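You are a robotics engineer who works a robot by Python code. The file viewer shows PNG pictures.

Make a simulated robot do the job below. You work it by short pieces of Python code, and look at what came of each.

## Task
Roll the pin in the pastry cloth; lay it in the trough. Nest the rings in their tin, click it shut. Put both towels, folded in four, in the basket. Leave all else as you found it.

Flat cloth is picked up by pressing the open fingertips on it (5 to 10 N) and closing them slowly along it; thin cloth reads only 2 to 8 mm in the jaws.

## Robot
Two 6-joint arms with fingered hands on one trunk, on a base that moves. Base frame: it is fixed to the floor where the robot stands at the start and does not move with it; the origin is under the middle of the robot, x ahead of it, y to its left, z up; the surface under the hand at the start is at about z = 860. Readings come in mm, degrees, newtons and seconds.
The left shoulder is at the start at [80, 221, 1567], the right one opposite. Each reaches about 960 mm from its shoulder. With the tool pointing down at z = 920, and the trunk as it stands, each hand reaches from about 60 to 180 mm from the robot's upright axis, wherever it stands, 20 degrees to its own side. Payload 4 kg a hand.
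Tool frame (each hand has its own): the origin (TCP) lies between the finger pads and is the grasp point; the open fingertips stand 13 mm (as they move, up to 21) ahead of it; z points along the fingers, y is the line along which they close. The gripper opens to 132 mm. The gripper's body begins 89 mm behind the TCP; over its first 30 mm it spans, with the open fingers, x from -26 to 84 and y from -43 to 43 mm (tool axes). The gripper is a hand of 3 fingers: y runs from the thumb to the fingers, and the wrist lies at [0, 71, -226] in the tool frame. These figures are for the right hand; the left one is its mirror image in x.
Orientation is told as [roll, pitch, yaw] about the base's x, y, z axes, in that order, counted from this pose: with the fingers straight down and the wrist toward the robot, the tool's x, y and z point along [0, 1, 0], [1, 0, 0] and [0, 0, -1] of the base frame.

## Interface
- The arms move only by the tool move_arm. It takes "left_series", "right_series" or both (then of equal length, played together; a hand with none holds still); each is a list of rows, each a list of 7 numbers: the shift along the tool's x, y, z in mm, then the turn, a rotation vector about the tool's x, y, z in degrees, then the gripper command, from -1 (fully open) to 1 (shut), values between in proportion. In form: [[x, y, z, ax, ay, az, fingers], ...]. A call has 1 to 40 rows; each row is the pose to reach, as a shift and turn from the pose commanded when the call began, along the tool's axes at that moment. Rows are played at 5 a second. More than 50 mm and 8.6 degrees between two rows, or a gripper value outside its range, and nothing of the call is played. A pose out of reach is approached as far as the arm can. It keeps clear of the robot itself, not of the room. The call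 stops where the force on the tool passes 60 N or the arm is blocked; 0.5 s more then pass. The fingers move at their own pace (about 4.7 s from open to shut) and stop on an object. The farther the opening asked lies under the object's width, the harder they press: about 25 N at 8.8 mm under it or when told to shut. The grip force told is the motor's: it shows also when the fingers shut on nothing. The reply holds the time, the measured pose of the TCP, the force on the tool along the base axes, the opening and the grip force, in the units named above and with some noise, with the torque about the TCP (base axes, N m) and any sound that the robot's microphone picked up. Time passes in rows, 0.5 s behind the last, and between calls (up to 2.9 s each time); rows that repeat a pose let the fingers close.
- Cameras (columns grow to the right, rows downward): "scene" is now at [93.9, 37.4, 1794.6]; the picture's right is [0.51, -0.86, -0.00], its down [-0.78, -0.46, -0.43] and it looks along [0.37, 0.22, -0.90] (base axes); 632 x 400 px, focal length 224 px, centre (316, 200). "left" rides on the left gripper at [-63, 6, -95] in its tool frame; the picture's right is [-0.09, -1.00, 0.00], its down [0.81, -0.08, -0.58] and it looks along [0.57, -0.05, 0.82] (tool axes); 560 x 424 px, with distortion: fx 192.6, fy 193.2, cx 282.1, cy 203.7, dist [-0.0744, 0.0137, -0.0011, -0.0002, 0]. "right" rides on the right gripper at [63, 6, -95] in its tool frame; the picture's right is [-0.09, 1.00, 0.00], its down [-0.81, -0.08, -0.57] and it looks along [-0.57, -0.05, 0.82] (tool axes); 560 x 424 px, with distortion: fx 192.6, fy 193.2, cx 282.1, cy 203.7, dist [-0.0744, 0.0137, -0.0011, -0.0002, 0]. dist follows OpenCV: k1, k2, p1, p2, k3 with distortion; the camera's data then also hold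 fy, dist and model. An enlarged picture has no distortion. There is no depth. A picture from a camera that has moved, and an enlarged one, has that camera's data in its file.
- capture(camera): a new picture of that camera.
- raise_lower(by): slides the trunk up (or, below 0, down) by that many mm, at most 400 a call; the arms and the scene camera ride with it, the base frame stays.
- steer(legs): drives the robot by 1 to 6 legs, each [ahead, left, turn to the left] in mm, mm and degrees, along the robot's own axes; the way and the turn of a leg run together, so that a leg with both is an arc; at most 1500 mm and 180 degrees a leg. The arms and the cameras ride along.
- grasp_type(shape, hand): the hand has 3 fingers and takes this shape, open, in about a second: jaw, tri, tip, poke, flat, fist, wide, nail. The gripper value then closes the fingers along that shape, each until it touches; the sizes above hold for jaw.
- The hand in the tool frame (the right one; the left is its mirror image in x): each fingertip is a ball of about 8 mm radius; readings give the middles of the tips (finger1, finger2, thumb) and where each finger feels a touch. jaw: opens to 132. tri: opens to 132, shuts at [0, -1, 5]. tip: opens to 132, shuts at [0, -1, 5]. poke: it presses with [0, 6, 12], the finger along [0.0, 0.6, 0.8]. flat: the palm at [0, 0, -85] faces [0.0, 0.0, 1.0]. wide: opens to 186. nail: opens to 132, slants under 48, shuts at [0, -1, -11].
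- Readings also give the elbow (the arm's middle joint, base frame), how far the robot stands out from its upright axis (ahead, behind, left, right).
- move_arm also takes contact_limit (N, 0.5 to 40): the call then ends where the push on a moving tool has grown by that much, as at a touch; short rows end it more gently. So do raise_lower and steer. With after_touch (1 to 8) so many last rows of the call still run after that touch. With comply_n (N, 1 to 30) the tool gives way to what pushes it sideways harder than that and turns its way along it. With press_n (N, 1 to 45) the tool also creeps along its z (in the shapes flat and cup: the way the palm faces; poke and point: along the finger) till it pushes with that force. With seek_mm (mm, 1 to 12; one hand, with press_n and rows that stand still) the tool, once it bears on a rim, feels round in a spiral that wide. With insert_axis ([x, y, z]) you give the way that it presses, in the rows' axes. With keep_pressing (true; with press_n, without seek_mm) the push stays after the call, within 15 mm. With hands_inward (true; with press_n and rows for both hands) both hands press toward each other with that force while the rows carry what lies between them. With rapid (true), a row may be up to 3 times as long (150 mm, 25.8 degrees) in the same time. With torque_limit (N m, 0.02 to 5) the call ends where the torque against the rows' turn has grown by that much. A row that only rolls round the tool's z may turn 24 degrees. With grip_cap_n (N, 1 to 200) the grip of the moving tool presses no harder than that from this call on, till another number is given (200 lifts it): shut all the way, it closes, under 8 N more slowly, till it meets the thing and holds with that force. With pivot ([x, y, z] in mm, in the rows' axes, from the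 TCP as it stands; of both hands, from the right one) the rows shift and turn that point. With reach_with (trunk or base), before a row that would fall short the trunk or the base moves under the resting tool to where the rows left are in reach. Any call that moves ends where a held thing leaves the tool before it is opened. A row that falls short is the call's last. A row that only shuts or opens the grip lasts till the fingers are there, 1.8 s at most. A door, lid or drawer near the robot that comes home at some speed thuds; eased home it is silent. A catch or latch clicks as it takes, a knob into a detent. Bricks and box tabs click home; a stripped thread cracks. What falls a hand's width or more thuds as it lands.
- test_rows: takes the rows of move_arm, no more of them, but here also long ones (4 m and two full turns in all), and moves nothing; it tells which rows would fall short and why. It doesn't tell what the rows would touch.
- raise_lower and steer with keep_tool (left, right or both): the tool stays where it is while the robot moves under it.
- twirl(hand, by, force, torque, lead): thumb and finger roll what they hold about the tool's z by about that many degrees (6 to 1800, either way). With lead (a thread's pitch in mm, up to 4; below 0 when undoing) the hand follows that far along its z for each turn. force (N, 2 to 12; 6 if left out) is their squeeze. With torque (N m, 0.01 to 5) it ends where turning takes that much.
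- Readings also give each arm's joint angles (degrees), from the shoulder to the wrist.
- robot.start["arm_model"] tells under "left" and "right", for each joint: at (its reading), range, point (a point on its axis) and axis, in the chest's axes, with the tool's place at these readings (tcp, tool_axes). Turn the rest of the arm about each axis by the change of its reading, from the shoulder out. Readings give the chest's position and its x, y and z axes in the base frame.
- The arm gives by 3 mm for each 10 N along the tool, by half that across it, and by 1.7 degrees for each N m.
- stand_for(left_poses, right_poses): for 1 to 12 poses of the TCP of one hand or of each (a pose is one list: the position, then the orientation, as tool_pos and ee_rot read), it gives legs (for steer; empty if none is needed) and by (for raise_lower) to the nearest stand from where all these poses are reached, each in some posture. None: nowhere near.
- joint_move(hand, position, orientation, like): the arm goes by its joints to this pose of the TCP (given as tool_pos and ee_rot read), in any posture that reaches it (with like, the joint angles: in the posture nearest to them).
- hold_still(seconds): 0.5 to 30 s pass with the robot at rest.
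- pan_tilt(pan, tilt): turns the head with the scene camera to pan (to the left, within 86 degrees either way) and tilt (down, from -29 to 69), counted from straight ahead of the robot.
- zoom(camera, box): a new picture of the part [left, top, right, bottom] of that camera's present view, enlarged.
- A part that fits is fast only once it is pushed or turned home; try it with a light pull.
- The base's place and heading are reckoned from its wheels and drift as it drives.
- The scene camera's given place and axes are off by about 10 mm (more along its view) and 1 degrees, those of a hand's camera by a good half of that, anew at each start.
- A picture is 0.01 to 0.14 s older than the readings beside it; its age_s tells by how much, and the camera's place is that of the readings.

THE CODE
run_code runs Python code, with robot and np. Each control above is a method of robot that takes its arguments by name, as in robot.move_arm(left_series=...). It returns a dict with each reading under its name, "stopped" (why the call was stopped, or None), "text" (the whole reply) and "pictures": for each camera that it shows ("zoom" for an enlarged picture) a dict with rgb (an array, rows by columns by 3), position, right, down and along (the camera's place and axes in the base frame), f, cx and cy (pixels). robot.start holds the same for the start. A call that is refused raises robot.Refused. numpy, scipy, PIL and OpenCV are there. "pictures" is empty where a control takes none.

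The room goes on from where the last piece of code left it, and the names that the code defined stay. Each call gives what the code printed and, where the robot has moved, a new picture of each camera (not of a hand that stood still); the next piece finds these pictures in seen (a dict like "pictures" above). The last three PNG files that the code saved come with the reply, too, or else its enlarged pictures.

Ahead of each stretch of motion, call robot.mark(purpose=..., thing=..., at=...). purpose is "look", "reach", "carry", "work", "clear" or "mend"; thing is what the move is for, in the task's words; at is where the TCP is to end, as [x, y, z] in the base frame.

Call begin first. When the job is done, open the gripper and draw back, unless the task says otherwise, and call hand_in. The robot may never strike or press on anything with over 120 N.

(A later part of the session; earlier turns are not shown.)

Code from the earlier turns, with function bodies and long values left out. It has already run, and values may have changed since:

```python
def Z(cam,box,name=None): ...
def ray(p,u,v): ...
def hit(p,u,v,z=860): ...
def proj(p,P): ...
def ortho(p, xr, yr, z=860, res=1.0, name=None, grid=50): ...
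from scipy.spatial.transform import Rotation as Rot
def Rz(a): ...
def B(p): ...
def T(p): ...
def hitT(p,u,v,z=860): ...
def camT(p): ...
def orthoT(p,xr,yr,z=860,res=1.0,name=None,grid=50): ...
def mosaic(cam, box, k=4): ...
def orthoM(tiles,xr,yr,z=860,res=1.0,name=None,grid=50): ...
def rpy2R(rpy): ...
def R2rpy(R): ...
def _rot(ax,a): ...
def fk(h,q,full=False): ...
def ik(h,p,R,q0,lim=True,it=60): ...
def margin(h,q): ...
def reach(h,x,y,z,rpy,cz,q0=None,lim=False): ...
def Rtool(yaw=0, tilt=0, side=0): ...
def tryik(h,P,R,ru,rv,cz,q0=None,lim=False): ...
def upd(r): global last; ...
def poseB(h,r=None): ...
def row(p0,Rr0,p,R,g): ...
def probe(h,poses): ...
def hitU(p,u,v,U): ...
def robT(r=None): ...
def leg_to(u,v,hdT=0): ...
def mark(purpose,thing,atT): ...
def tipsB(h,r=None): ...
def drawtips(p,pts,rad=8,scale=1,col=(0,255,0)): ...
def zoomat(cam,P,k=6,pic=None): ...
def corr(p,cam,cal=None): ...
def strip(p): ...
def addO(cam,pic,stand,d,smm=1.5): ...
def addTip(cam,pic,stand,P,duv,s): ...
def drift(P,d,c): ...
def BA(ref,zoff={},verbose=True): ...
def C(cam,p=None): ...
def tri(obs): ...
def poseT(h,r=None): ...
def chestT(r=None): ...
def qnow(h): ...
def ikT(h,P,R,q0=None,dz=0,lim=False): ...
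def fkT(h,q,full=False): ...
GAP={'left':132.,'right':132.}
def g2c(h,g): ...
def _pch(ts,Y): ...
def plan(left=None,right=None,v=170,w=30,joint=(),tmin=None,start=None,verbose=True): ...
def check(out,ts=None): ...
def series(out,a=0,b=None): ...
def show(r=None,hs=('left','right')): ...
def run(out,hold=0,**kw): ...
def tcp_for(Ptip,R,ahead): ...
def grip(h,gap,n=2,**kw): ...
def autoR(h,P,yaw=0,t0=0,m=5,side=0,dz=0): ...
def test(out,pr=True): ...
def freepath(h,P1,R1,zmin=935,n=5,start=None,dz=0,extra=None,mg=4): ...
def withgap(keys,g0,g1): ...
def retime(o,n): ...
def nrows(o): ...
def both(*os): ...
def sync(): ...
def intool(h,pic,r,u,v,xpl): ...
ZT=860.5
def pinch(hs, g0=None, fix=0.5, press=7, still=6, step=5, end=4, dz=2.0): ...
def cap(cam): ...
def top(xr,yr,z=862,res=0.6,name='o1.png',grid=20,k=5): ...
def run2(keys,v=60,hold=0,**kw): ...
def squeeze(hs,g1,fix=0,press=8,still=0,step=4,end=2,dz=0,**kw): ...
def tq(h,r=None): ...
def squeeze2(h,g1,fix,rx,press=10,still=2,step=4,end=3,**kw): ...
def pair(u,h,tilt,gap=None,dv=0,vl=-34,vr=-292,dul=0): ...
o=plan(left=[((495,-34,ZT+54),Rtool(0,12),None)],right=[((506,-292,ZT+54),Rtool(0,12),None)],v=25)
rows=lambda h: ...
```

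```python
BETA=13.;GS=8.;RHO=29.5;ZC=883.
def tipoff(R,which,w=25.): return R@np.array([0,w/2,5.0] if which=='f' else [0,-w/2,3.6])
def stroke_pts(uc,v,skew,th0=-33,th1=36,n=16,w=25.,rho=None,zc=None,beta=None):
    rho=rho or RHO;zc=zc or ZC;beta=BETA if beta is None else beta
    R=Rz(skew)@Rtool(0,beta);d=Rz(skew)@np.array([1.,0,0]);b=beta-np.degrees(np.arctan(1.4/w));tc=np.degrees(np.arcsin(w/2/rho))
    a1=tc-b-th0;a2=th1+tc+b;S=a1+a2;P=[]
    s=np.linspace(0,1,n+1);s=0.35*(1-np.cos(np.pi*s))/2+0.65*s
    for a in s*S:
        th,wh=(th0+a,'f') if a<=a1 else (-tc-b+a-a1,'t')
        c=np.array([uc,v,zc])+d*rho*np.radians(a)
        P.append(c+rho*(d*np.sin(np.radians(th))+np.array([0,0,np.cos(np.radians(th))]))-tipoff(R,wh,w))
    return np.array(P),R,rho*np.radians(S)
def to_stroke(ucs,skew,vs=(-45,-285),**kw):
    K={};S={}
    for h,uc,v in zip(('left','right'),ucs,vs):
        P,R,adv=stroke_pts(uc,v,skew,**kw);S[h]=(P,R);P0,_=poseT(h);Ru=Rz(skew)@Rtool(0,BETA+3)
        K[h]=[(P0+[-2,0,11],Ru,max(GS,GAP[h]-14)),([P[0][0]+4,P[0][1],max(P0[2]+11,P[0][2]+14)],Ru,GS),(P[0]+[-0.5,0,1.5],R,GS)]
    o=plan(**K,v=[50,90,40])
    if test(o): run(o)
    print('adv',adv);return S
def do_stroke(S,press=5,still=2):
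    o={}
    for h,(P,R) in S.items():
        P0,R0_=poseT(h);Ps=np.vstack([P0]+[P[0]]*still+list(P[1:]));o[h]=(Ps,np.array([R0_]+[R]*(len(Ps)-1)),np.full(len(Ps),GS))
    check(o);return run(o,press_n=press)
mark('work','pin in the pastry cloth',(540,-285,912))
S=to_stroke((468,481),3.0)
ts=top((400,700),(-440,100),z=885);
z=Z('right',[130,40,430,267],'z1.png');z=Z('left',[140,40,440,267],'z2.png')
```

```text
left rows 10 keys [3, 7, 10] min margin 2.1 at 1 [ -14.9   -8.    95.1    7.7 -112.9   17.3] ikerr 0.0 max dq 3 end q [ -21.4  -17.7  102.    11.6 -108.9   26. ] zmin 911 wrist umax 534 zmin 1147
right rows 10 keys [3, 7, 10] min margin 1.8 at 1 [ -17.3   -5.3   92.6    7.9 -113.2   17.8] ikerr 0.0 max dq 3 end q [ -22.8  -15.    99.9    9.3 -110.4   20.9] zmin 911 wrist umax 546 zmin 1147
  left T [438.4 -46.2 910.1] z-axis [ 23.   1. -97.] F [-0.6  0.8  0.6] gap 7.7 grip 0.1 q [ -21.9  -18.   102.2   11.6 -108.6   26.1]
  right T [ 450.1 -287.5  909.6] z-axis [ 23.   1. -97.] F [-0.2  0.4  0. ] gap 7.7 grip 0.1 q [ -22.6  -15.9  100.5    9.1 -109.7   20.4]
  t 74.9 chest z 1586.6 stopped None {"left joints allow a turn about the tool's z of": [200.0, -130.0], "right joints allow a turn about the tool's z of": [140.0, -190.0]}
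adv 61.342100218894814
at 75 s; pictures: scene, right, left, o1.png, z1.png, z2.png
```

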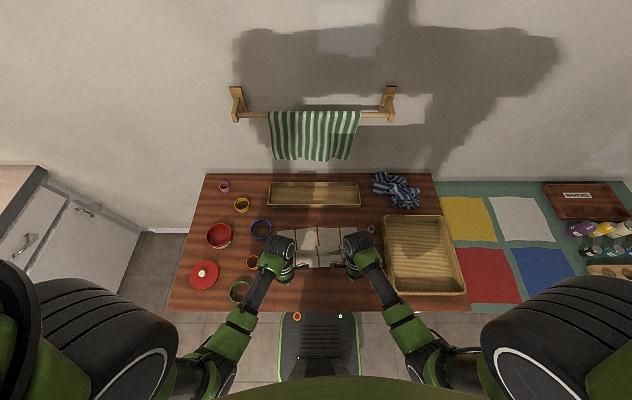

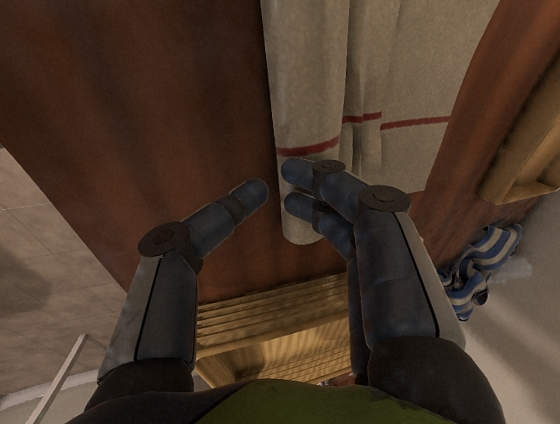

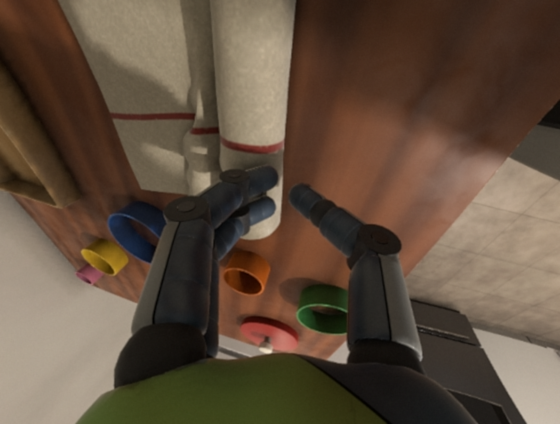

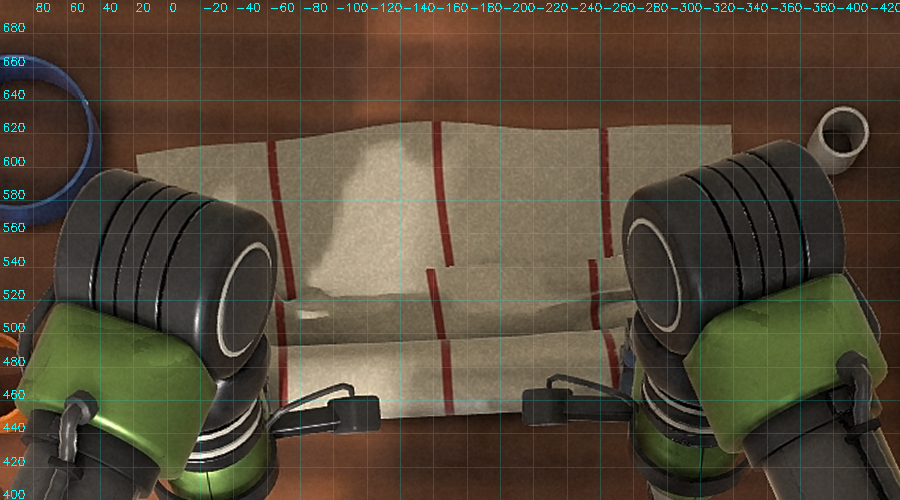

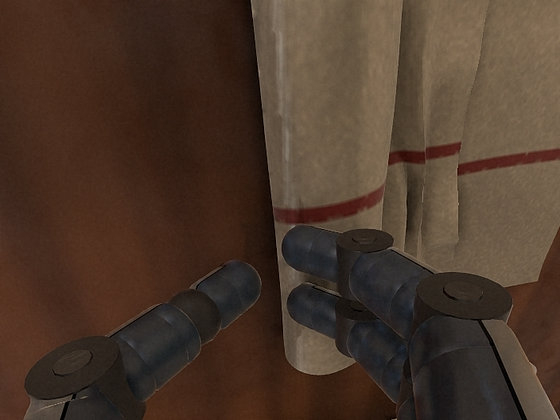

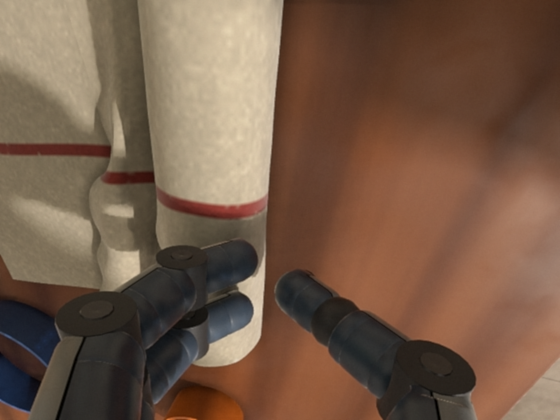

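```python
r=do_stroke(S)
ts=top((400,700),(-440,100),z=885);
z=Z('right',[130,40,430,267],'z1.png');z=Z('left',[140,40,440,267],'z2.png')
```

```text
left rows 18 keys None min margin 2.5 at 13 [ -15.3   -5.7   92.6    9.1 -112.5   20.1] ikerr 0.0 max dq 1 end q [ -13.7   -0.7   86.3    8.3 -111.6   18.1] zmin 910 wrist umax 576 zmin 1146
right rows 18 keys None min margin 2.0 at 13 [ -18.1   -2.6   89.5    7.3 -113.    16.2] ikerr 0.0 max dq 1 end q [ -16.9    2.5   82.8    6.6 -111.7   14.7] zmin 910 wrist umax 589 zmin 1145
  left T [556.6 -39.9 918.5] z-axis [ 22.   1. -97.] F [0.1 0.7 2.4] gap 7.7 grip 0.1 q [ -14.    -1.6   88.6    8.5 -112.6   18.9]
  right T [ 570.  -279.9  918.4] z-axis [ 22.   1. -98.] F [ 0.1 -0.1  2.1] gap 8.3 grip 0.1 q [ -16.8    1.7   84.9    6.8 -113.    14.6]
  t 79.2 chest z 1586.6 stopped None {"left joints allow a turn about the tool's z of": [200.0, -150.0], "right joints allow a turn about the tool's z of": [150.0, -190.0]}
at 79 s; pictures: scene, right, left, o1.png, z1.png, z2.png
```

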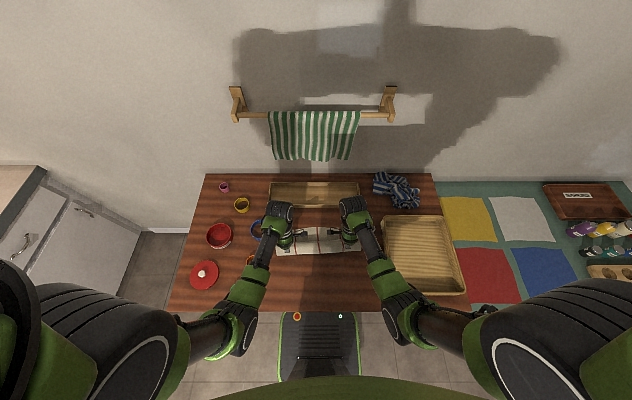

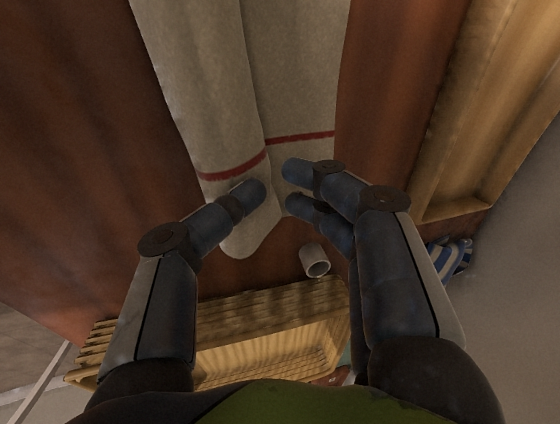

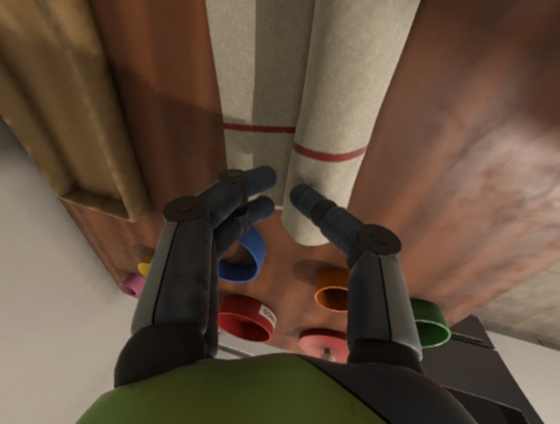

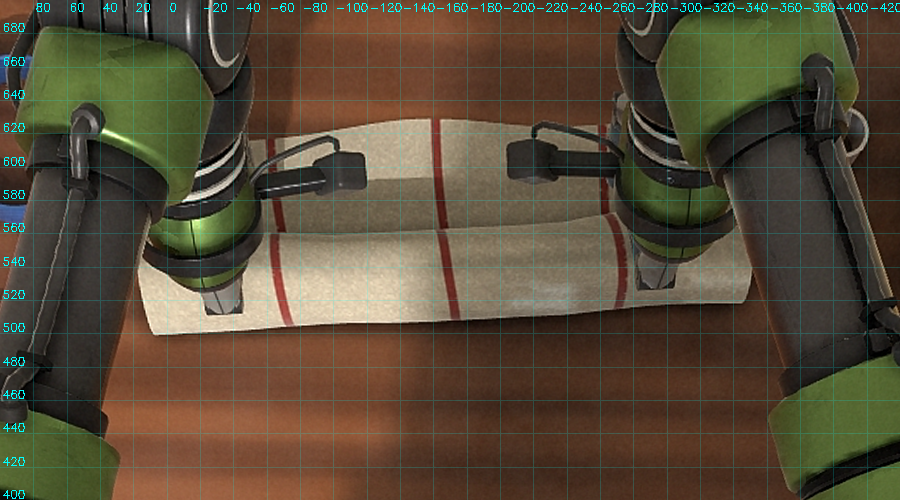

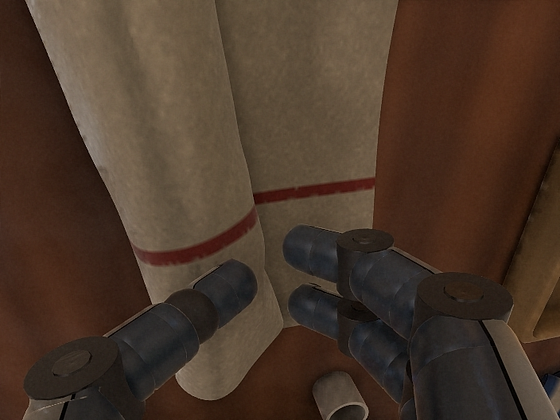

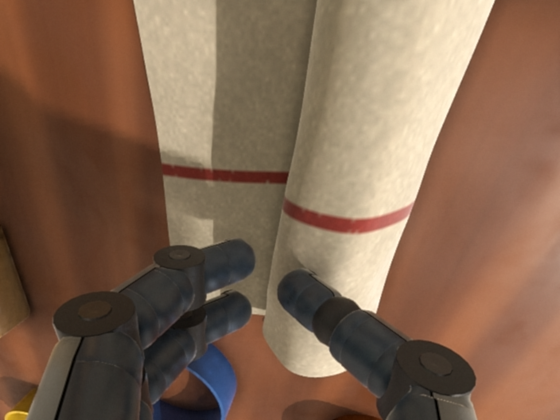

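```python
sync();GS=12.
S=to_stroke((529,543),3.0,vs=(-42,-282),th0=-34,th1=38,w=29.,rho=32.5,zc=886.,n=18)
ts=top((430,700),(-440,100),z=885);
```

```text
left rows 8 keys [2, 6, 8] min margin 2.9 at 1 [ -14.    -2.3   90.1    8.1 -112.1   18.6] ikerr 0.0 max dq 3 end q [ -17.1  -10.    96.3    9.9 -111.6   21.9] zmin 916 wrist umax 575 zmin 1152
right rows 8 keys [2, 6, 8] min margin 2.5 at 8 [ -19.4   -6.9   93.5    7.8 -112.5   17.6] ikerr 0.0 max dq 3 end q [ -19.4   -6.9   93.5    7.8 -112.5   17.6] zmin 916 wrist umax 589 zmin 1152
  left T [494.8 -43.9 915.6] z-axis [ 22.   1. -98.] F [-0.   1.3  0.6] gap 11.2 grip 0.1 q [ -17.6  -10.2   96.6   10.1 -111.8   22.6]
  right T [ 508.7 -283.9  915.7] z-axis [ 23.   1. -97.] F [-0.1  0.2  0.7] gap 11.2 grip 0.1 q [ -19.3   -7.7   94.3    7.7 -112.2   17.3]
  t 81.5 chest z 1586.6 stopped None {"left joints allow a turn about the tool's z of": [190.0, -140.0], "right joints allow a turn about the tool's z of": [140.0, -190.0]}
adv 70.90080753629945
at 82 s; pictures: scene, right, left, o1.png
```

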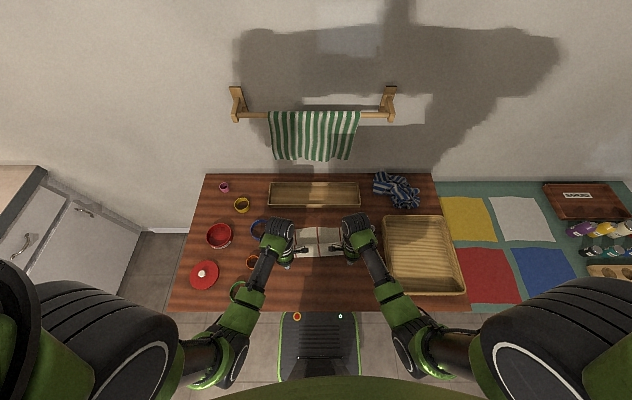

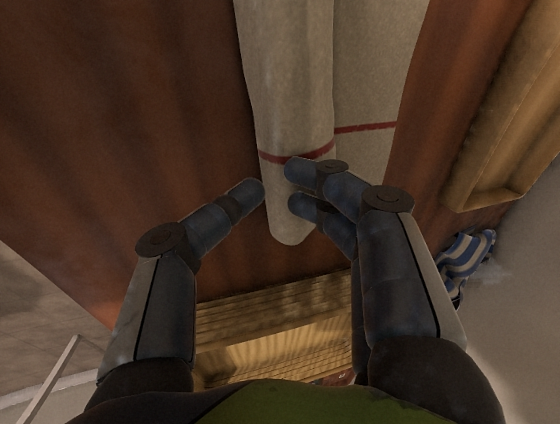

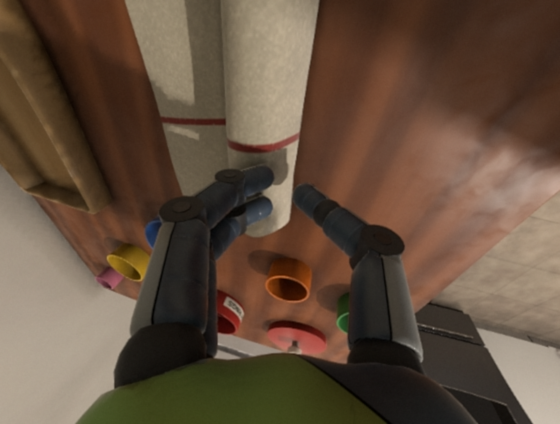

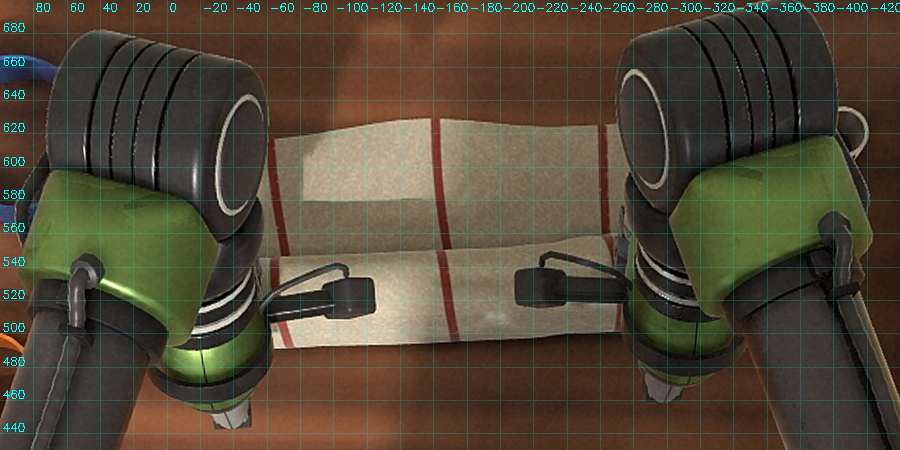

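```python
S={}
for h,uc,v in(('left',517,-43),('right',530,-283)):
    P,R,adv=stroke_pts(uc,v,3.0,th0=-14,th1=38,w=29.,rho=32.5,zc=885.,n=16);S[h]=(P,R);print(P[0],poseT(h)[0],adv)
r=do_stroke(S,still=3)
ts=top((430,700),(-440,100),z=885);
```

```text
[493.9 -44.2 918.1] [494.8 -43.9 915.6] 59.55616739833631
[ 506.9 -284.2  918.1] [ 508.7 -283.9  915.7] 59.55616739833631
left rows 19 keys None min margin 1.6 at 12 [ -13.6   -0.6   88.1    8.4 -113.4   18.4] ikerr 0.0 max dq 2 end q [ -11.7    7.1   77.9    7.3 -111.2   16. ] zmin 916 wrist umax 628 zmin 1151
right rows 19 keys None min margin 1.5 at 11 [ -17.     1.3   86.     6.7 -113.5   15.1] ikerr 0.0 max dq 2 end q [ -15.2   10.6   73.6    5.7 -110.6   12.8] zmin 916 wrist umax 641 zmin 1152
  left T [610.  -38.1 918.4] z-axis [ 23.   1. -97.] F [-0.   0.8  1.9] gap 12.8 grip 0.0 q [ -12.1    6.3   79.5    7.2 -111.7   16.1]
  right T [ 622.8 -278.8  917. ] z-axis [ 22.   1. -98.] F [-0.6 -0.2 -0.2] gap 10.9 grip 0.0 q [ -15.     9.8   74.8    6.  -111.2   13. ]
  t 85.9 chest z 1586.6 stopped None {"left joints allow a turn about the tool's z of": [190.0, -150.0], "right joints allow a turn about the tool's z of": [160.0, -190.0]}
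at 86 s; pictures: scene, right, left, o1.png
```

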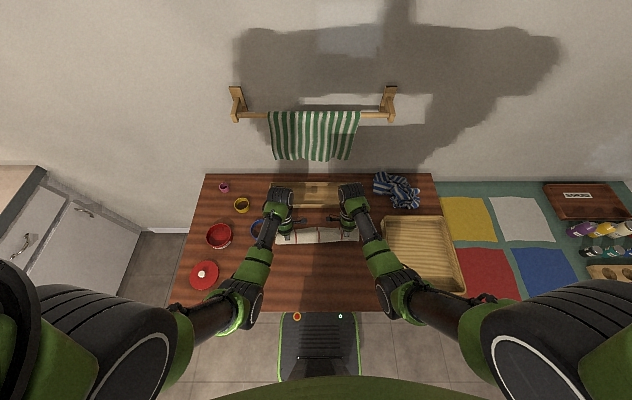

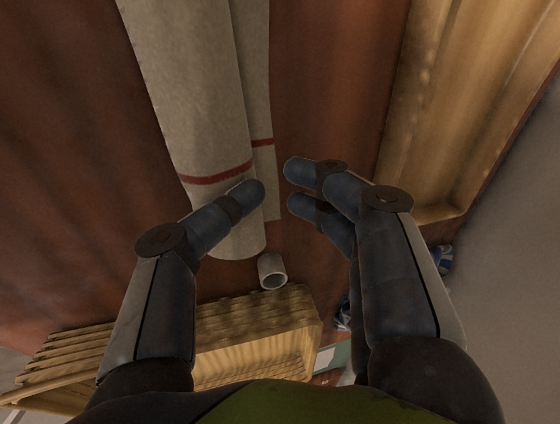

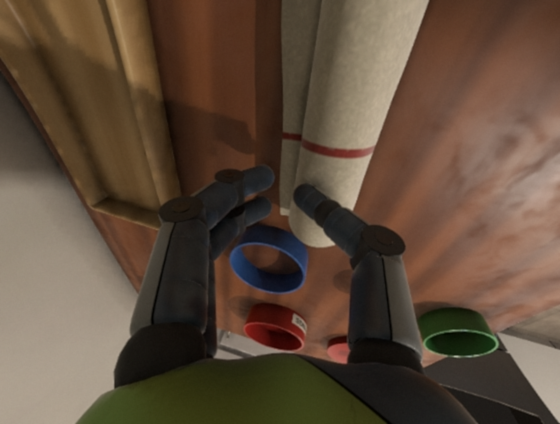

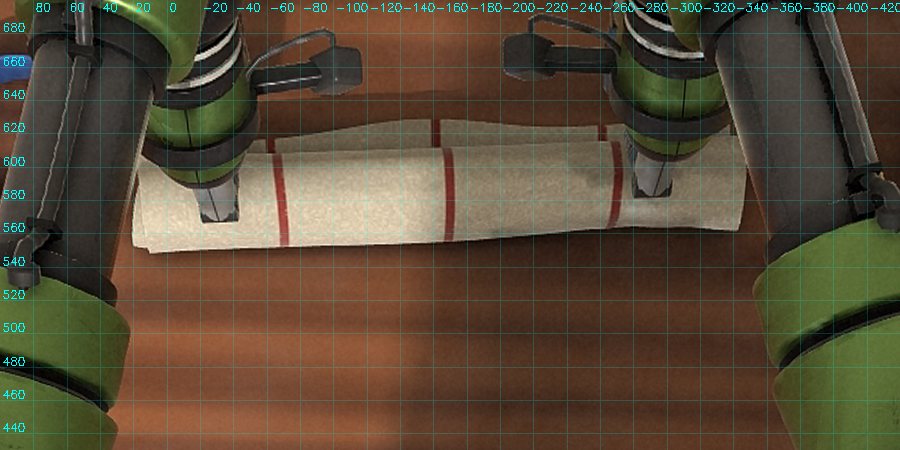

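```python
sync();GS=12.
S=to_stroke((577,588),3.0,vs=(-48,-272),th0=-22,th1=0,w=29.,rho=33,zc=886.,n=12)
r=do_stroke(S,still=3)
ts=top((480,760),(-440,100),z=887);
```

```text
left rows 8 keys [2, 6, 8] min margin 2.4 at 8 [ -15.5   -2.1   89.1    9.2 -112.6   20.3] ikerr 0.0 max dq 3 end q [ -15.5   -2.1   89.1    9.2 -112.6   20.3] zmin 918 wrist umax 628 zmin 1154
right rows 8 keys [2, 6, 8] min margin 2.1 at 8 [ -18.4    0.7   86.1    7.3 -112.9   16.5] ikerr 0.0 max dq 3 end q [ -18.4    0.7   86.1    7.3 -112.9   16.5] zmin 917 wrist umax 642 zmin 1153
  left T [548.5 -50.  919.6] z-axis [ 23.   1. -97.] F [-0.5  0.9  0.3] gap 11.8 grip 0.1 q [ -16.    -2.5   89.7    9.2 -112.5   20.9]
  right T [ 559.8 -273.5  920. ] z-axis [ 23.   1. -97.] F [-0.  -0.1  0.4] gap 10.9 grip 0.0 q [ -18.3    0.2   86.9    7.3 -113.    16.3]
  t 88.1 chest z 1586.6 stopped None {"left joints allow a turn about the tool's z of": [190.0, -140.0], "right joints allow a turn about the tool's z of": [150.0, -190.0]}
adv 42.696066632474256
left rows 15 keys None min margin 2.5 at 6 [ -14.6    0.8   86.     8.7 -112.5   19.3] ikerr 0.0 max dq 2 end q [ -12.    10.8   74.7    7.4 -111.6   16.3] zmin 918 wrist umax 651 zmin 1154
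right rows 15 keys None min margin 2.3 at 5 [ -17.9    2.6   83.9    7.1 -112.7   16. ] ikerr 0.0 max dq 2 end q [ -15.7   14.1   70.2    5.9 -110.8   13.3] zmin 918 wrist umax 662 zmin 1154
  left T [635.2 -44.5 919.9] z-axis [ 23.   1. -97.] F [-1.4  0.1  5.6] gap 12.2 grip 0.0 q [ -12.2   10.7   74.1    7.3 -110.7   16.5]
  right T [ 645.4 -269.1  921.3] z-axis [ 22.   1. -97.] F [-0.8  0.3  4.1] gap 9.9 grip 0.0 q [ -15.5   13.7   70.3    5.8 -110.2   13. ]
  t 91.8 chest z 1586.7 stopped None {"left joints allow a turn about the tool's z of": [190.0, -150.0], "right joints allow a turn about the tool's z of": [160.0, -190.0]}
at 92 s; pictures: scene, right, left, o1.png
```

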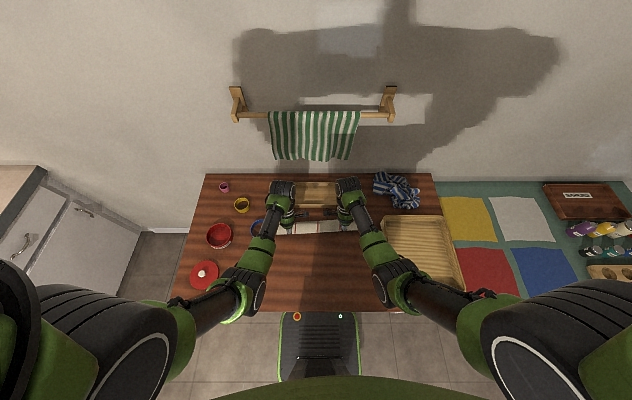

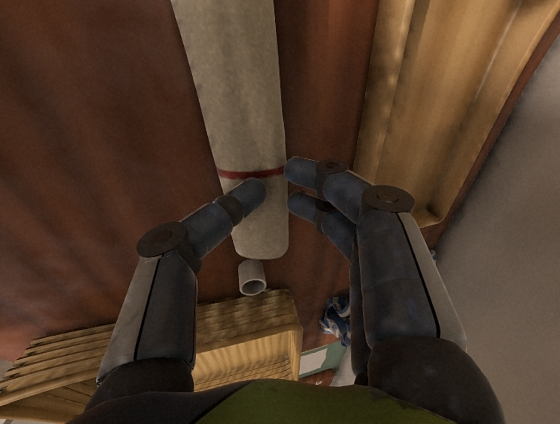

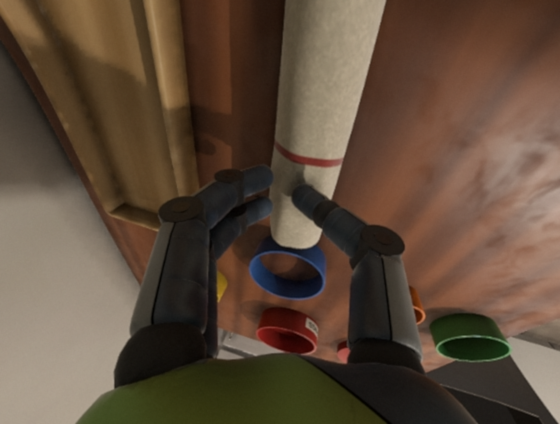

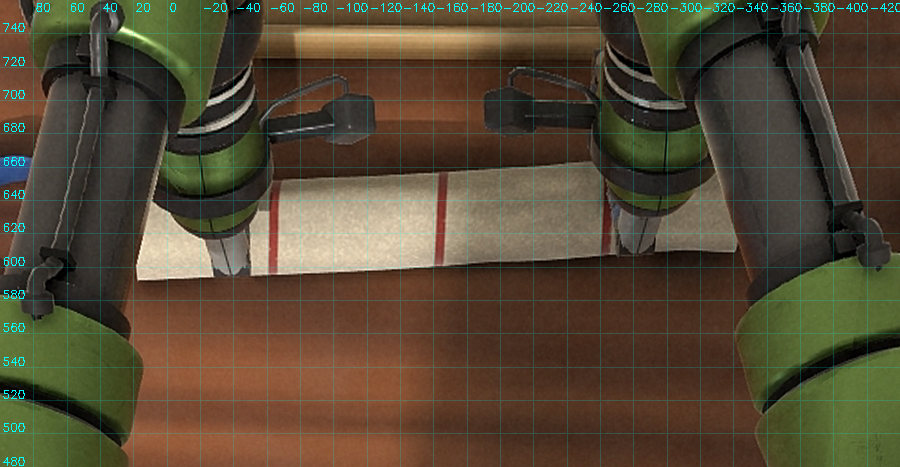

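```python
sync()
Rg=Rz(3.2)@Rtool(0,10);Ru=Rz(3.2)@Rtool(0,14)
GL=np.array([622.5,-58,885.]);GR=np.array([634,-262,885.])
PL,_=poseT('left');PR,_=poseT('right')
o=plan(left=[(PL+[0,0,9],Ru,14),(GL+[-4,0,33],Ru,66),(GL,Rg,70)],right=[(PR+[0,0,9],Ru,14),(GR+[-4,0,33],Ru,66),(GR,Rg,70)],v=[30,60,45])
mark('reach','rolled pin',GR)
if test(o):
    r=run(o,hold=1)
    ts=top((480,760),(-440,100),z=887);
```

```text
left rows 16 keys [2, 12, 16] min margin 3.7 at 2 [ -12.    10.3   75.8    7.3 -111.3   16.5] ikerr 0.0 max dq 4 end q [ -13.5   13.5   63.8    8.8 -106.1   17.1] zmin 885 wrist umax 653 zmin 1120
right rows 16 keys [2, 12, 16] min margin 4.1 at 2 [ -15.7   13.4   72.     5.7 -110.9   13.2] ikerr 0.0 max dq 5 end q [ -16.5   17.1   58.6    6.7 -105.1   13.2] zmin 885 wrist umax 664 zmin 1119
  left T [622.2 -57.7 882.9] z-axis [ 17.   1. -99.] F [1.1 0.4 1.1] gap 69.4 grip 0.1 q [ -13.7   12.9   64.6    9.  -106.2   17.6]
  right T [ 633.8 -261.7  883.1] z-axis [ 17.   1. -98.] F [0.  0.  0.5] gap 69.8 grip 0.0 q [ -16.4   16.2   60.     6.8 -105.3   13.2]
  t 96.1 chest z 1586.6 stopped None {"left joints allow a turn about the tool's z of": [190.0, -150.0], "right joints allow a turn about the tool's z of": [160.0, -190.0]}
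at 96 s; pictures: scene, right, left, o1.png
```

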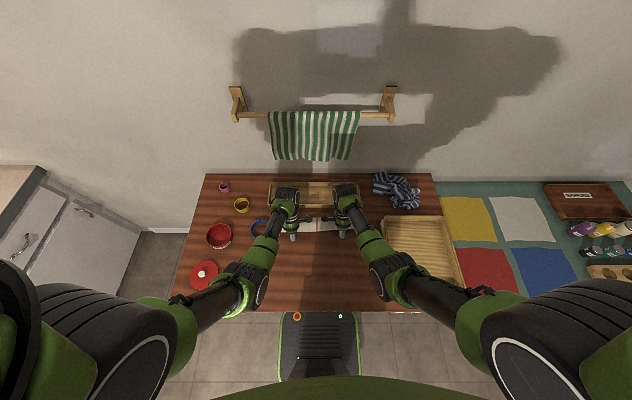

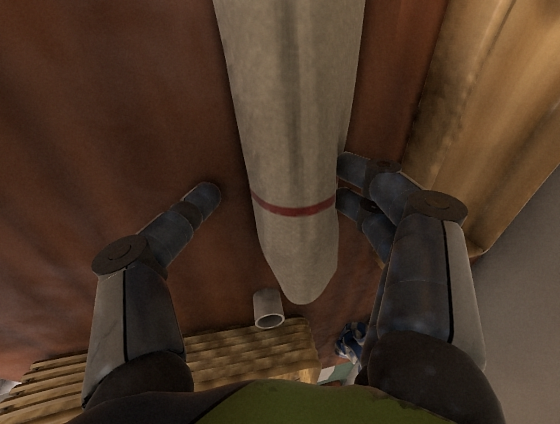

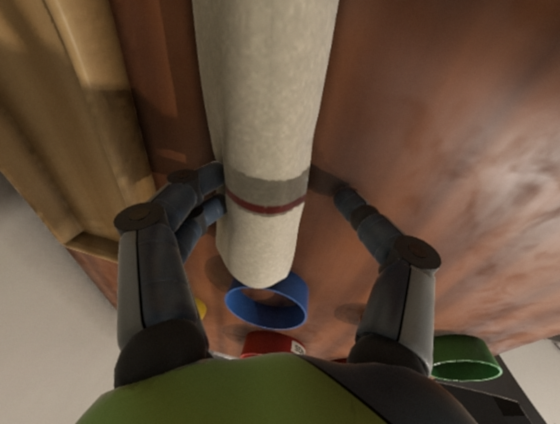

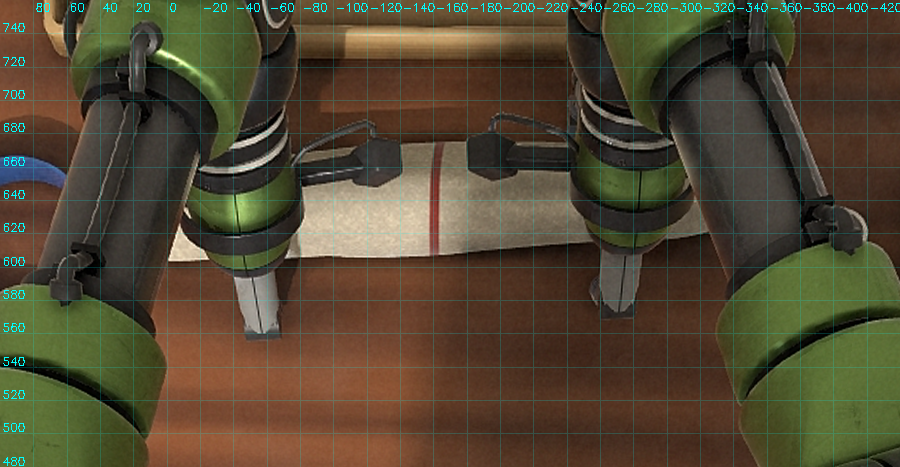

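```python
sync()
PL,_=poseT('left');PR,_=poseT('right')
o=plan(left=[(PL+[5,0,1],None,48),(None,None,30)],right=[(PR+[5,0,1],None,48),(None,None,30)],verbose=False)
r=run(o,hold=2,grip_cap_n=20)
print(r['left_fingertips'],r['right_fingertips'])
ts=top((480,760),(-440,100),z=887);
```

```text
left T [627.1 -58.4 884.8] z-axis [ 17.   1. -99.] F [-2.2  0.   2.6] gap 43.8 grip 19.4 q [ -13.6   13.9   63.4    8.9 -106.4   17.4]
  right T [ 639.8 -261.4  884.5] z-axis [ 18.   1. -98.] F [-2.5 -0.2  0.9] gap 43.2 grip 19.7 q [ -16.2   17.2   58.8    6.8 -105.    13.1]
  t 99.6 chest z 1586.7 stopped None {'left_mean force': [-1.71, 0.07, 1.71], 'left_touch': [None, None, [0.2, -20.3, 2.7]], 'right_mean force': [0.85, 0.01, 0.66], 'right_touch': [[11.2, 22.3, 3.8], None, [-0.5, -18.9, 3.1]], "left joints allow a turn about the tool's z of": [190.0, -150.0], "right joints allow a turn about the tool's z of": [160.0, -190.0]}
[[-11.7, 30.3, 4.8], [11.8, 29.4, 5.5], [0.4, -28.3, 2.6]] [[11.8, 29.8, 5.1], [-11.8, 31.4, 4.7], [-0.1, -27.5, 3.0]]
at 102 s; pictures: scene, right, left, o1.png
```

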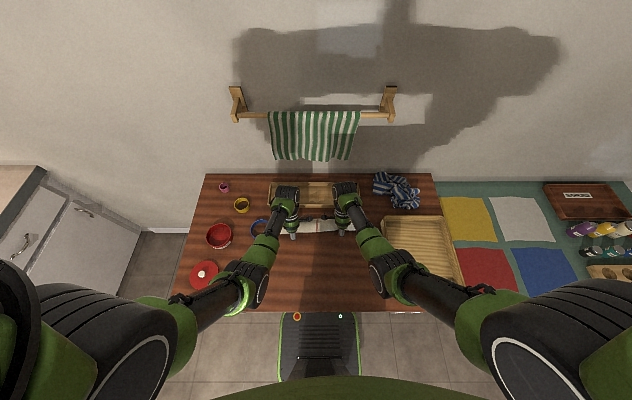

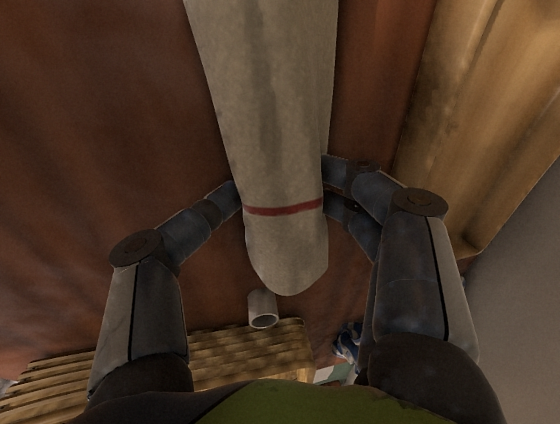

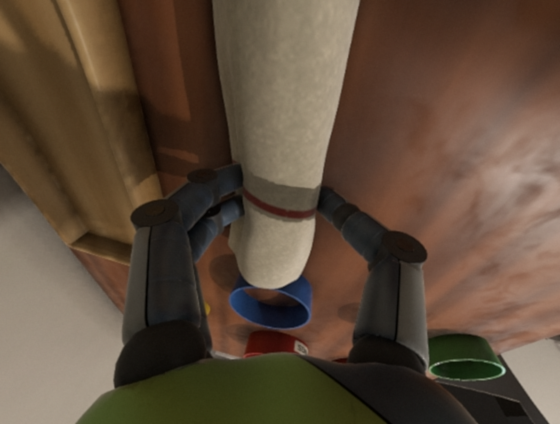

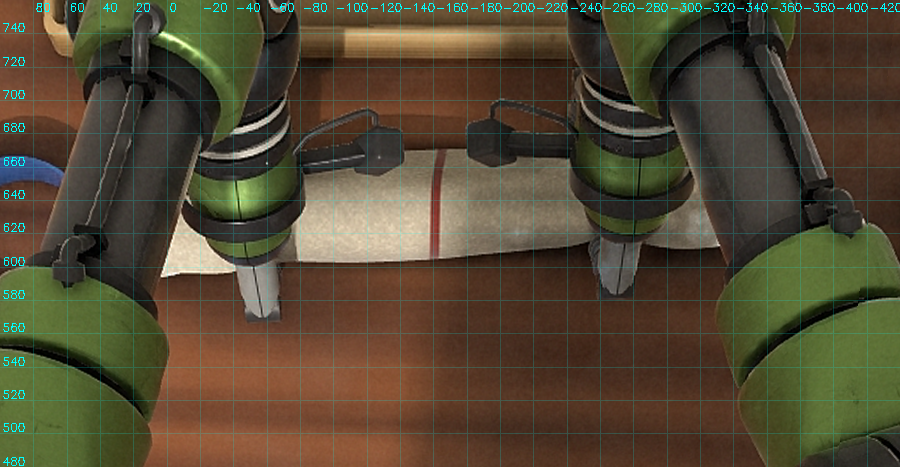

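```python
PL,RL=poseT('left');PR,RR=poseT('right');M=(PL+PR)/2
def rigid(Mn,dyaw,dtilt):
    Q=Rot.from_euler('y',-dtilt,degrees=True).as_matrix()@Rz(dyaw)
    return (np.array(Mn)+Q@(PL-M),Q@RL,None),(np.array(Mn)+Q@(PR-M),Q@RR,None)
mark('carry','rolled pin',(803,-246,895))
ks=[rigid(M+[2,2,30],-1,5),rigid((668,-144,958),-3.5,12)]
r=run2(ks,v=[55,80])
if not r['stopped']:
    r=upd(robot.steer(legs=[leg_to(243,-160)]));show();print(robT())
    ts=top((620,900),(-440,100),z=895);
```

```text
left rows 7 keys [3, 7] min margin 5.7 at 7 [ -11.8    9.8   81.5    4.  -109.3   12.5] ikerr 0.0 max dq 5 end q [ -11.8    9.8   81.5    4.  -109.3   12.5] zmin 885 wrist umax 659 zmin 1119
right rows 7 keys [3, 7] min margin 7.3 at 5 [ -18.1   11.6   76.4    6.4 -107.7   18.4] ikerr 0.0 max dq 5 end q [ -18.7   12.1   78.4    6.2 -107.4   20. ] zmin 884 wrist umax 670 zmin 1119
  left T [667.8 -41.7 956.6] z-axis [ 36.  -0. -93.] F [-4.5 -0.4 -3.6] gap 43.5 grip 19.8 q [ -12.     9.3   82.2    4.  -109.6   12.7]
  right T [ 667.6 -245.5  956.9] z-axis [ 38.  -0. -93.] F [18.3 -0.6  3.4] gap 43.2 grip 20.3 q [ -18.8   11.3   79.7    6.  -107.6   20. ]
  t 104.8 chest z 1586.6 stopped None {'left_touch': [None, None, [0.1, -20.4, 2.8]], "left joints allow a turn about the tool's z of": [180.0, -150.0], "right joints allow a turn about the tool's z of": [150.0, -190.0]}
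  left T [769.8 -31.4 958.2] z-axis [ 38.  -0. -93.] F [-2.9  0.8 -2.4] gap 42.9 grip 20.2 q [ -12.1    8.3   83.5    4.  -109.    12.7]
  right T [ 773.1 -235.7  957.7] z-axis [ 37.   0. -93.] F [-0.4 -0.4 -1.8] gap 43.2 grip 19.9 q [ -18.7   11.5   79.3    6.2 -108.    20. ]
  t 109.2 chest z 1586.6 stopped None {'left_touch': [None, None, [0.3, -19.9, 3.1]], 'right_touch': [None, None, [-0.6, -19.6, 3.9]]}
[ 240.3 -162.8    0.1]
at 111 s; pictures: scene, right, left, o1.png
```

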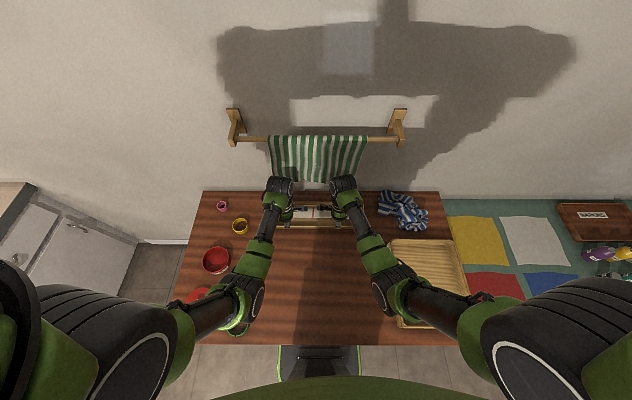

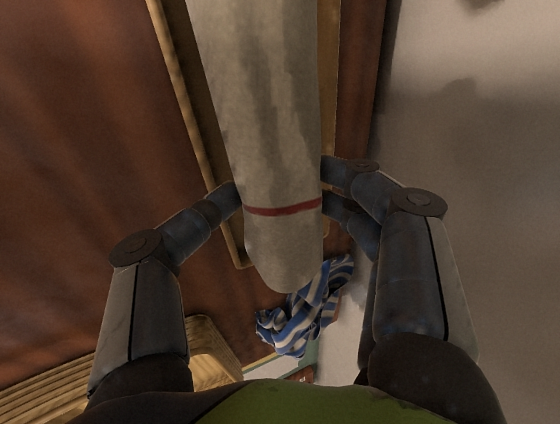

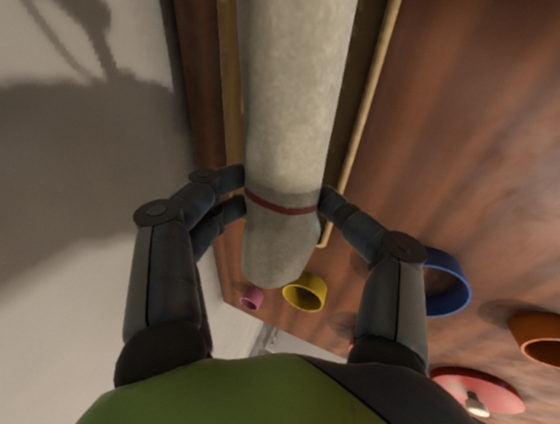

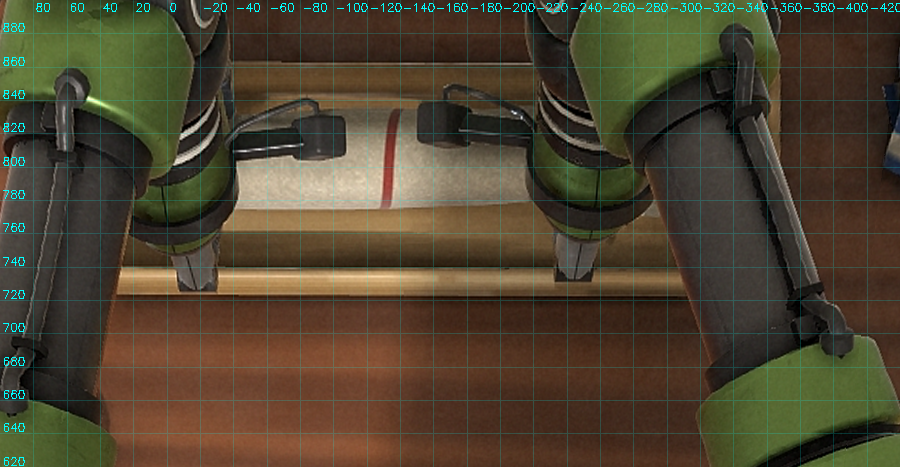

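```python
PL,RL=poseT('left');PR,RR=poseT('right');M=(PL+PR)/2
ks=[rigid((812,-145,940),-0.9,-2),rigid((806,-146,902),-0.9,-7)]
r=run2(ks,v=[60,45],hold=1)
PL,RL=poseT('left');PR,RR=poseT('right');M=(PL+PR)/2
r=run2([rigid(M+[-3,0,-16],0,0)],v=14,contact_limit=4)
ts=top((620,900),(-440,100),z=895);
```

```text
left rows 9 keys [4, 9] min margin 6.7 at 1 [ -11.7   10.1   80.6    4.  -108.3   12.2] ikerr 0.0 max dq 5 end q [ -11.6   23.    53.     4.9 -100.4   10.4] zmin 902 wrist umax 815 zmin 1139
right rows 9 keys [4, 9] min margin 7.8 at 1 [ -18.3   13.2   76.5    6.1 -107.2   19.6] ikerr 0.0 max dq 5 end q [-15.3  25.2  49.5   6.9 -99.1  16.1] zmin 902 wrist umax 817 zmin 1138
  left T [807.8 -44.2 900.9] z-axis [ 25.  -1. -97.] F [ 3.7 -0.1 -1.5] gap 42.9 grip 20.2 q [ -12.    22.6   54.     4.9 -101.4   11. ]
  right T [ 808.1 -247.9  900.3] z-axis [ 25.  -1. -97.] F [-0.9  0.2 -1.8] gap 42.9 grip 19.9 q [-15.2  24.2  51.4   7.  -99.8  16.3]
  t 118.0 chest z 1586.6 stopped None {'right_touch': [None, None, [0.6, -19.8, 3.6]], "left joints allow a turn about the tool's z of": [180.0, -150.0], "right joints allow a turn about the tool's z of": [150.0, -190.0]}
left rows 6 keys [6] min margin 14.5 at 1 [ -11.7   23.4   52.1    4.9 -100.5   10.6] ikerr 0.0 max dq 1 end q [-11.7  24.2  48.3   4.8 -97.4  10.4] zmin 885 wrist umax 819 zmin 1121
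right rows 6 keys [6] min margin 16.1 at 1 [-15.3  25.2  49.2   7.  -98.9  16.3] ikerr 0.0 max dq 1 end q [-15.4  26.1  45.1   7.  -95.6  16. ] zmin 884 wrist umax 820 zmin 1120
  left T [807.2 -44.4 897.4] z-axis [ 28.  -1. -96.] F [ 5.7  0.3 -0.5] gap 42.6 grip 19.9 q [-12.1  21.5  55.1   4.7 -99.7  11.2]
  right T [ 806.8 -247.7  896.9] z-axis [ 25.  -1. -97.] F [-2.4  0.4 -1.5] gap 42.9 grip 20.3 q [-15.2  24.7  50.    6.8 -99.3  15.9]
  t 120.1 chest z 1586.7 stopped stopped in row 4 (left hand): the force on the tool changed by as much as was asked; the commanded pose now lies on the row's line, as far along as the tool got {'left_touch': [[-11.8, 21.8, 6.1], None, None], 'right_touch': [None, None, [0.1, -19.3, 3.9]], "left joints allow a turn about the tool's z of": [180.0, -150.0], "right joints allow a turn about the tool's z of": [150.0, -190.0], 'stopped in row 4 (left hand)': "the force on the tool changed by as much as was asked; the commanded pose now lies on the row's line, as far along as the tool got"}
at 122 s; pictures: scene, right, left, o1.png
```

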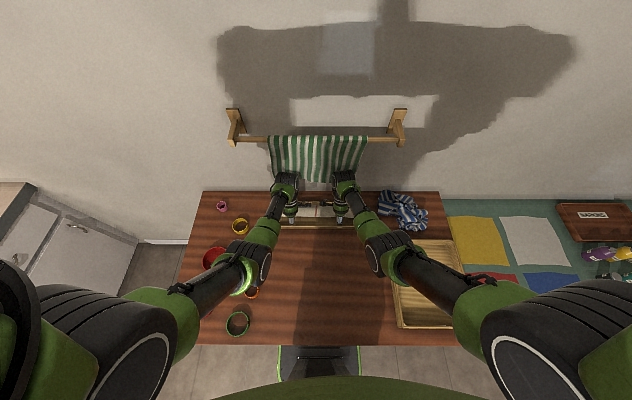

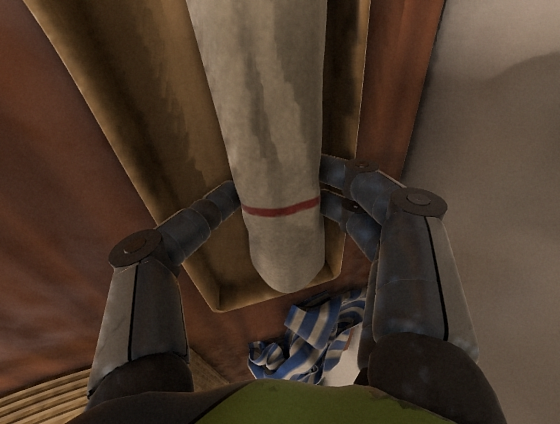

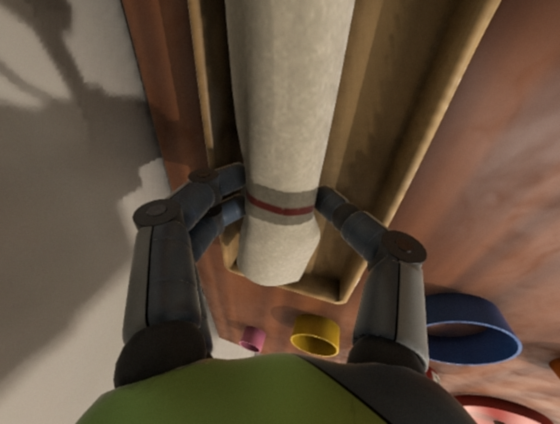

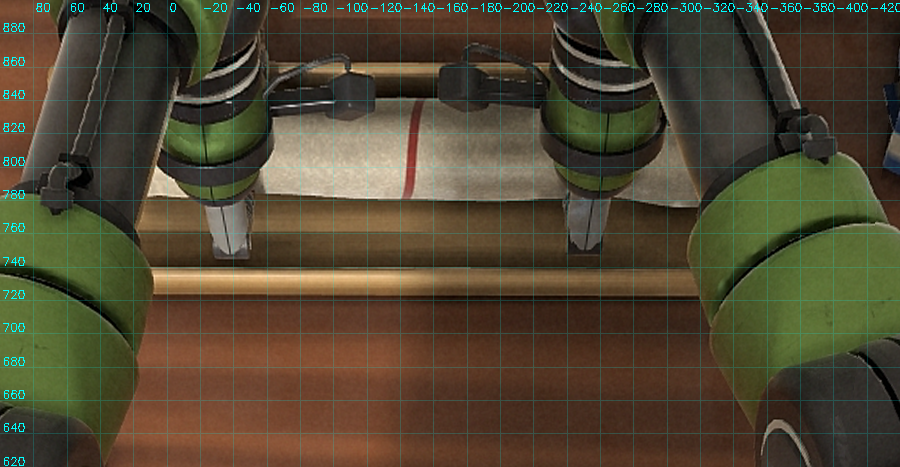

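```python
PL,RL=poseT('left');PR,RR=poseT('right');M=(PL+PR)/2
r=run2([rigid(M+[0,0,-7],0,0)],v=9,contact_limit=5)
r=upd(robot.hold_still(seconds=0.5));show()
```

```text
left rows 4 keys [4] min margin 16.1 at 1 [-11.8  22.3  53.2   4.8 -98.9  10.8] ikerr 0.0 max dq 1 end q [-11.8  22.8  51.4   4.7 -97.6  10.7] zmin 890 wrist umax 812 zmin 1127
right rows 4 keys [4] min margin 16.7 at 1 [-15.4  25.8  47.7   6.8 -98.3  15.8] ikerr 0.0 max dq 1 end q [-15.3  26.4  45.5   6.8 -96.8  15.6] zmin 890 wrist umax 820 zmin 1126
  left T [806.4 -44.2 891.9] z-axis [ 26.  -1. -97.] F [ 1.  -1.   1.5] gap 42.6 grip 20.1 q [-12.   22.7  52.2   4.9 -99.   10.9]
  right T [ 807.2 -247.6  890.7] z-axis [ 25.  -1. -97.] F [-0.6  2.5  1.8] gap 42.9 grip 19.7 q [-15.3  25.   48.4   6.7 -97.5  15.7]
  t 127.4 chest z 1586.8 stopped None {'left_touch': [[-11.8, 21.4, 3.3], None, [-0.1, -20.5, 3.6]], 'right_touch': [None, [-12.1, 22.0, 4.0], [-0.1, -21.6, 3.5]], "left joints allow a turn about the tool's z of": [180.0, -150.0], "right joints allow a turn about the tool's z of": [150.0, -190.0]}
  left T [806.5 -44.2 891.8] z-axis [ 26.  -1. -97.] F [ 0.  -1.   2.5] gap 42.6 grip 20.0 q [-12.   22.7  52.1   4.9 -99.   10.9]
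  right T [ 807.3 -247.7  890.6] z-axis [ 25.  -1. -97.] F [-0.9  2.6  2.7] gap 42.9 grip 20.1 q [-15.3  25.   48.2   6.7 -97.5  15.7]
  t 128.0 chest z 1586.7 stopped None {'left_mean force': [0.64, -1.0, 2.21], 'left_touch': [None, None, [0.7, -20.1, 3.4]], 'right_mean force': [-1.87, 2.28, 2.6], 'right_touch': [None, [-11.5, 22.2, 3.7], [0.0, -20.5, 4.5]]}
at 128 s; pictures: scene, right, left
```

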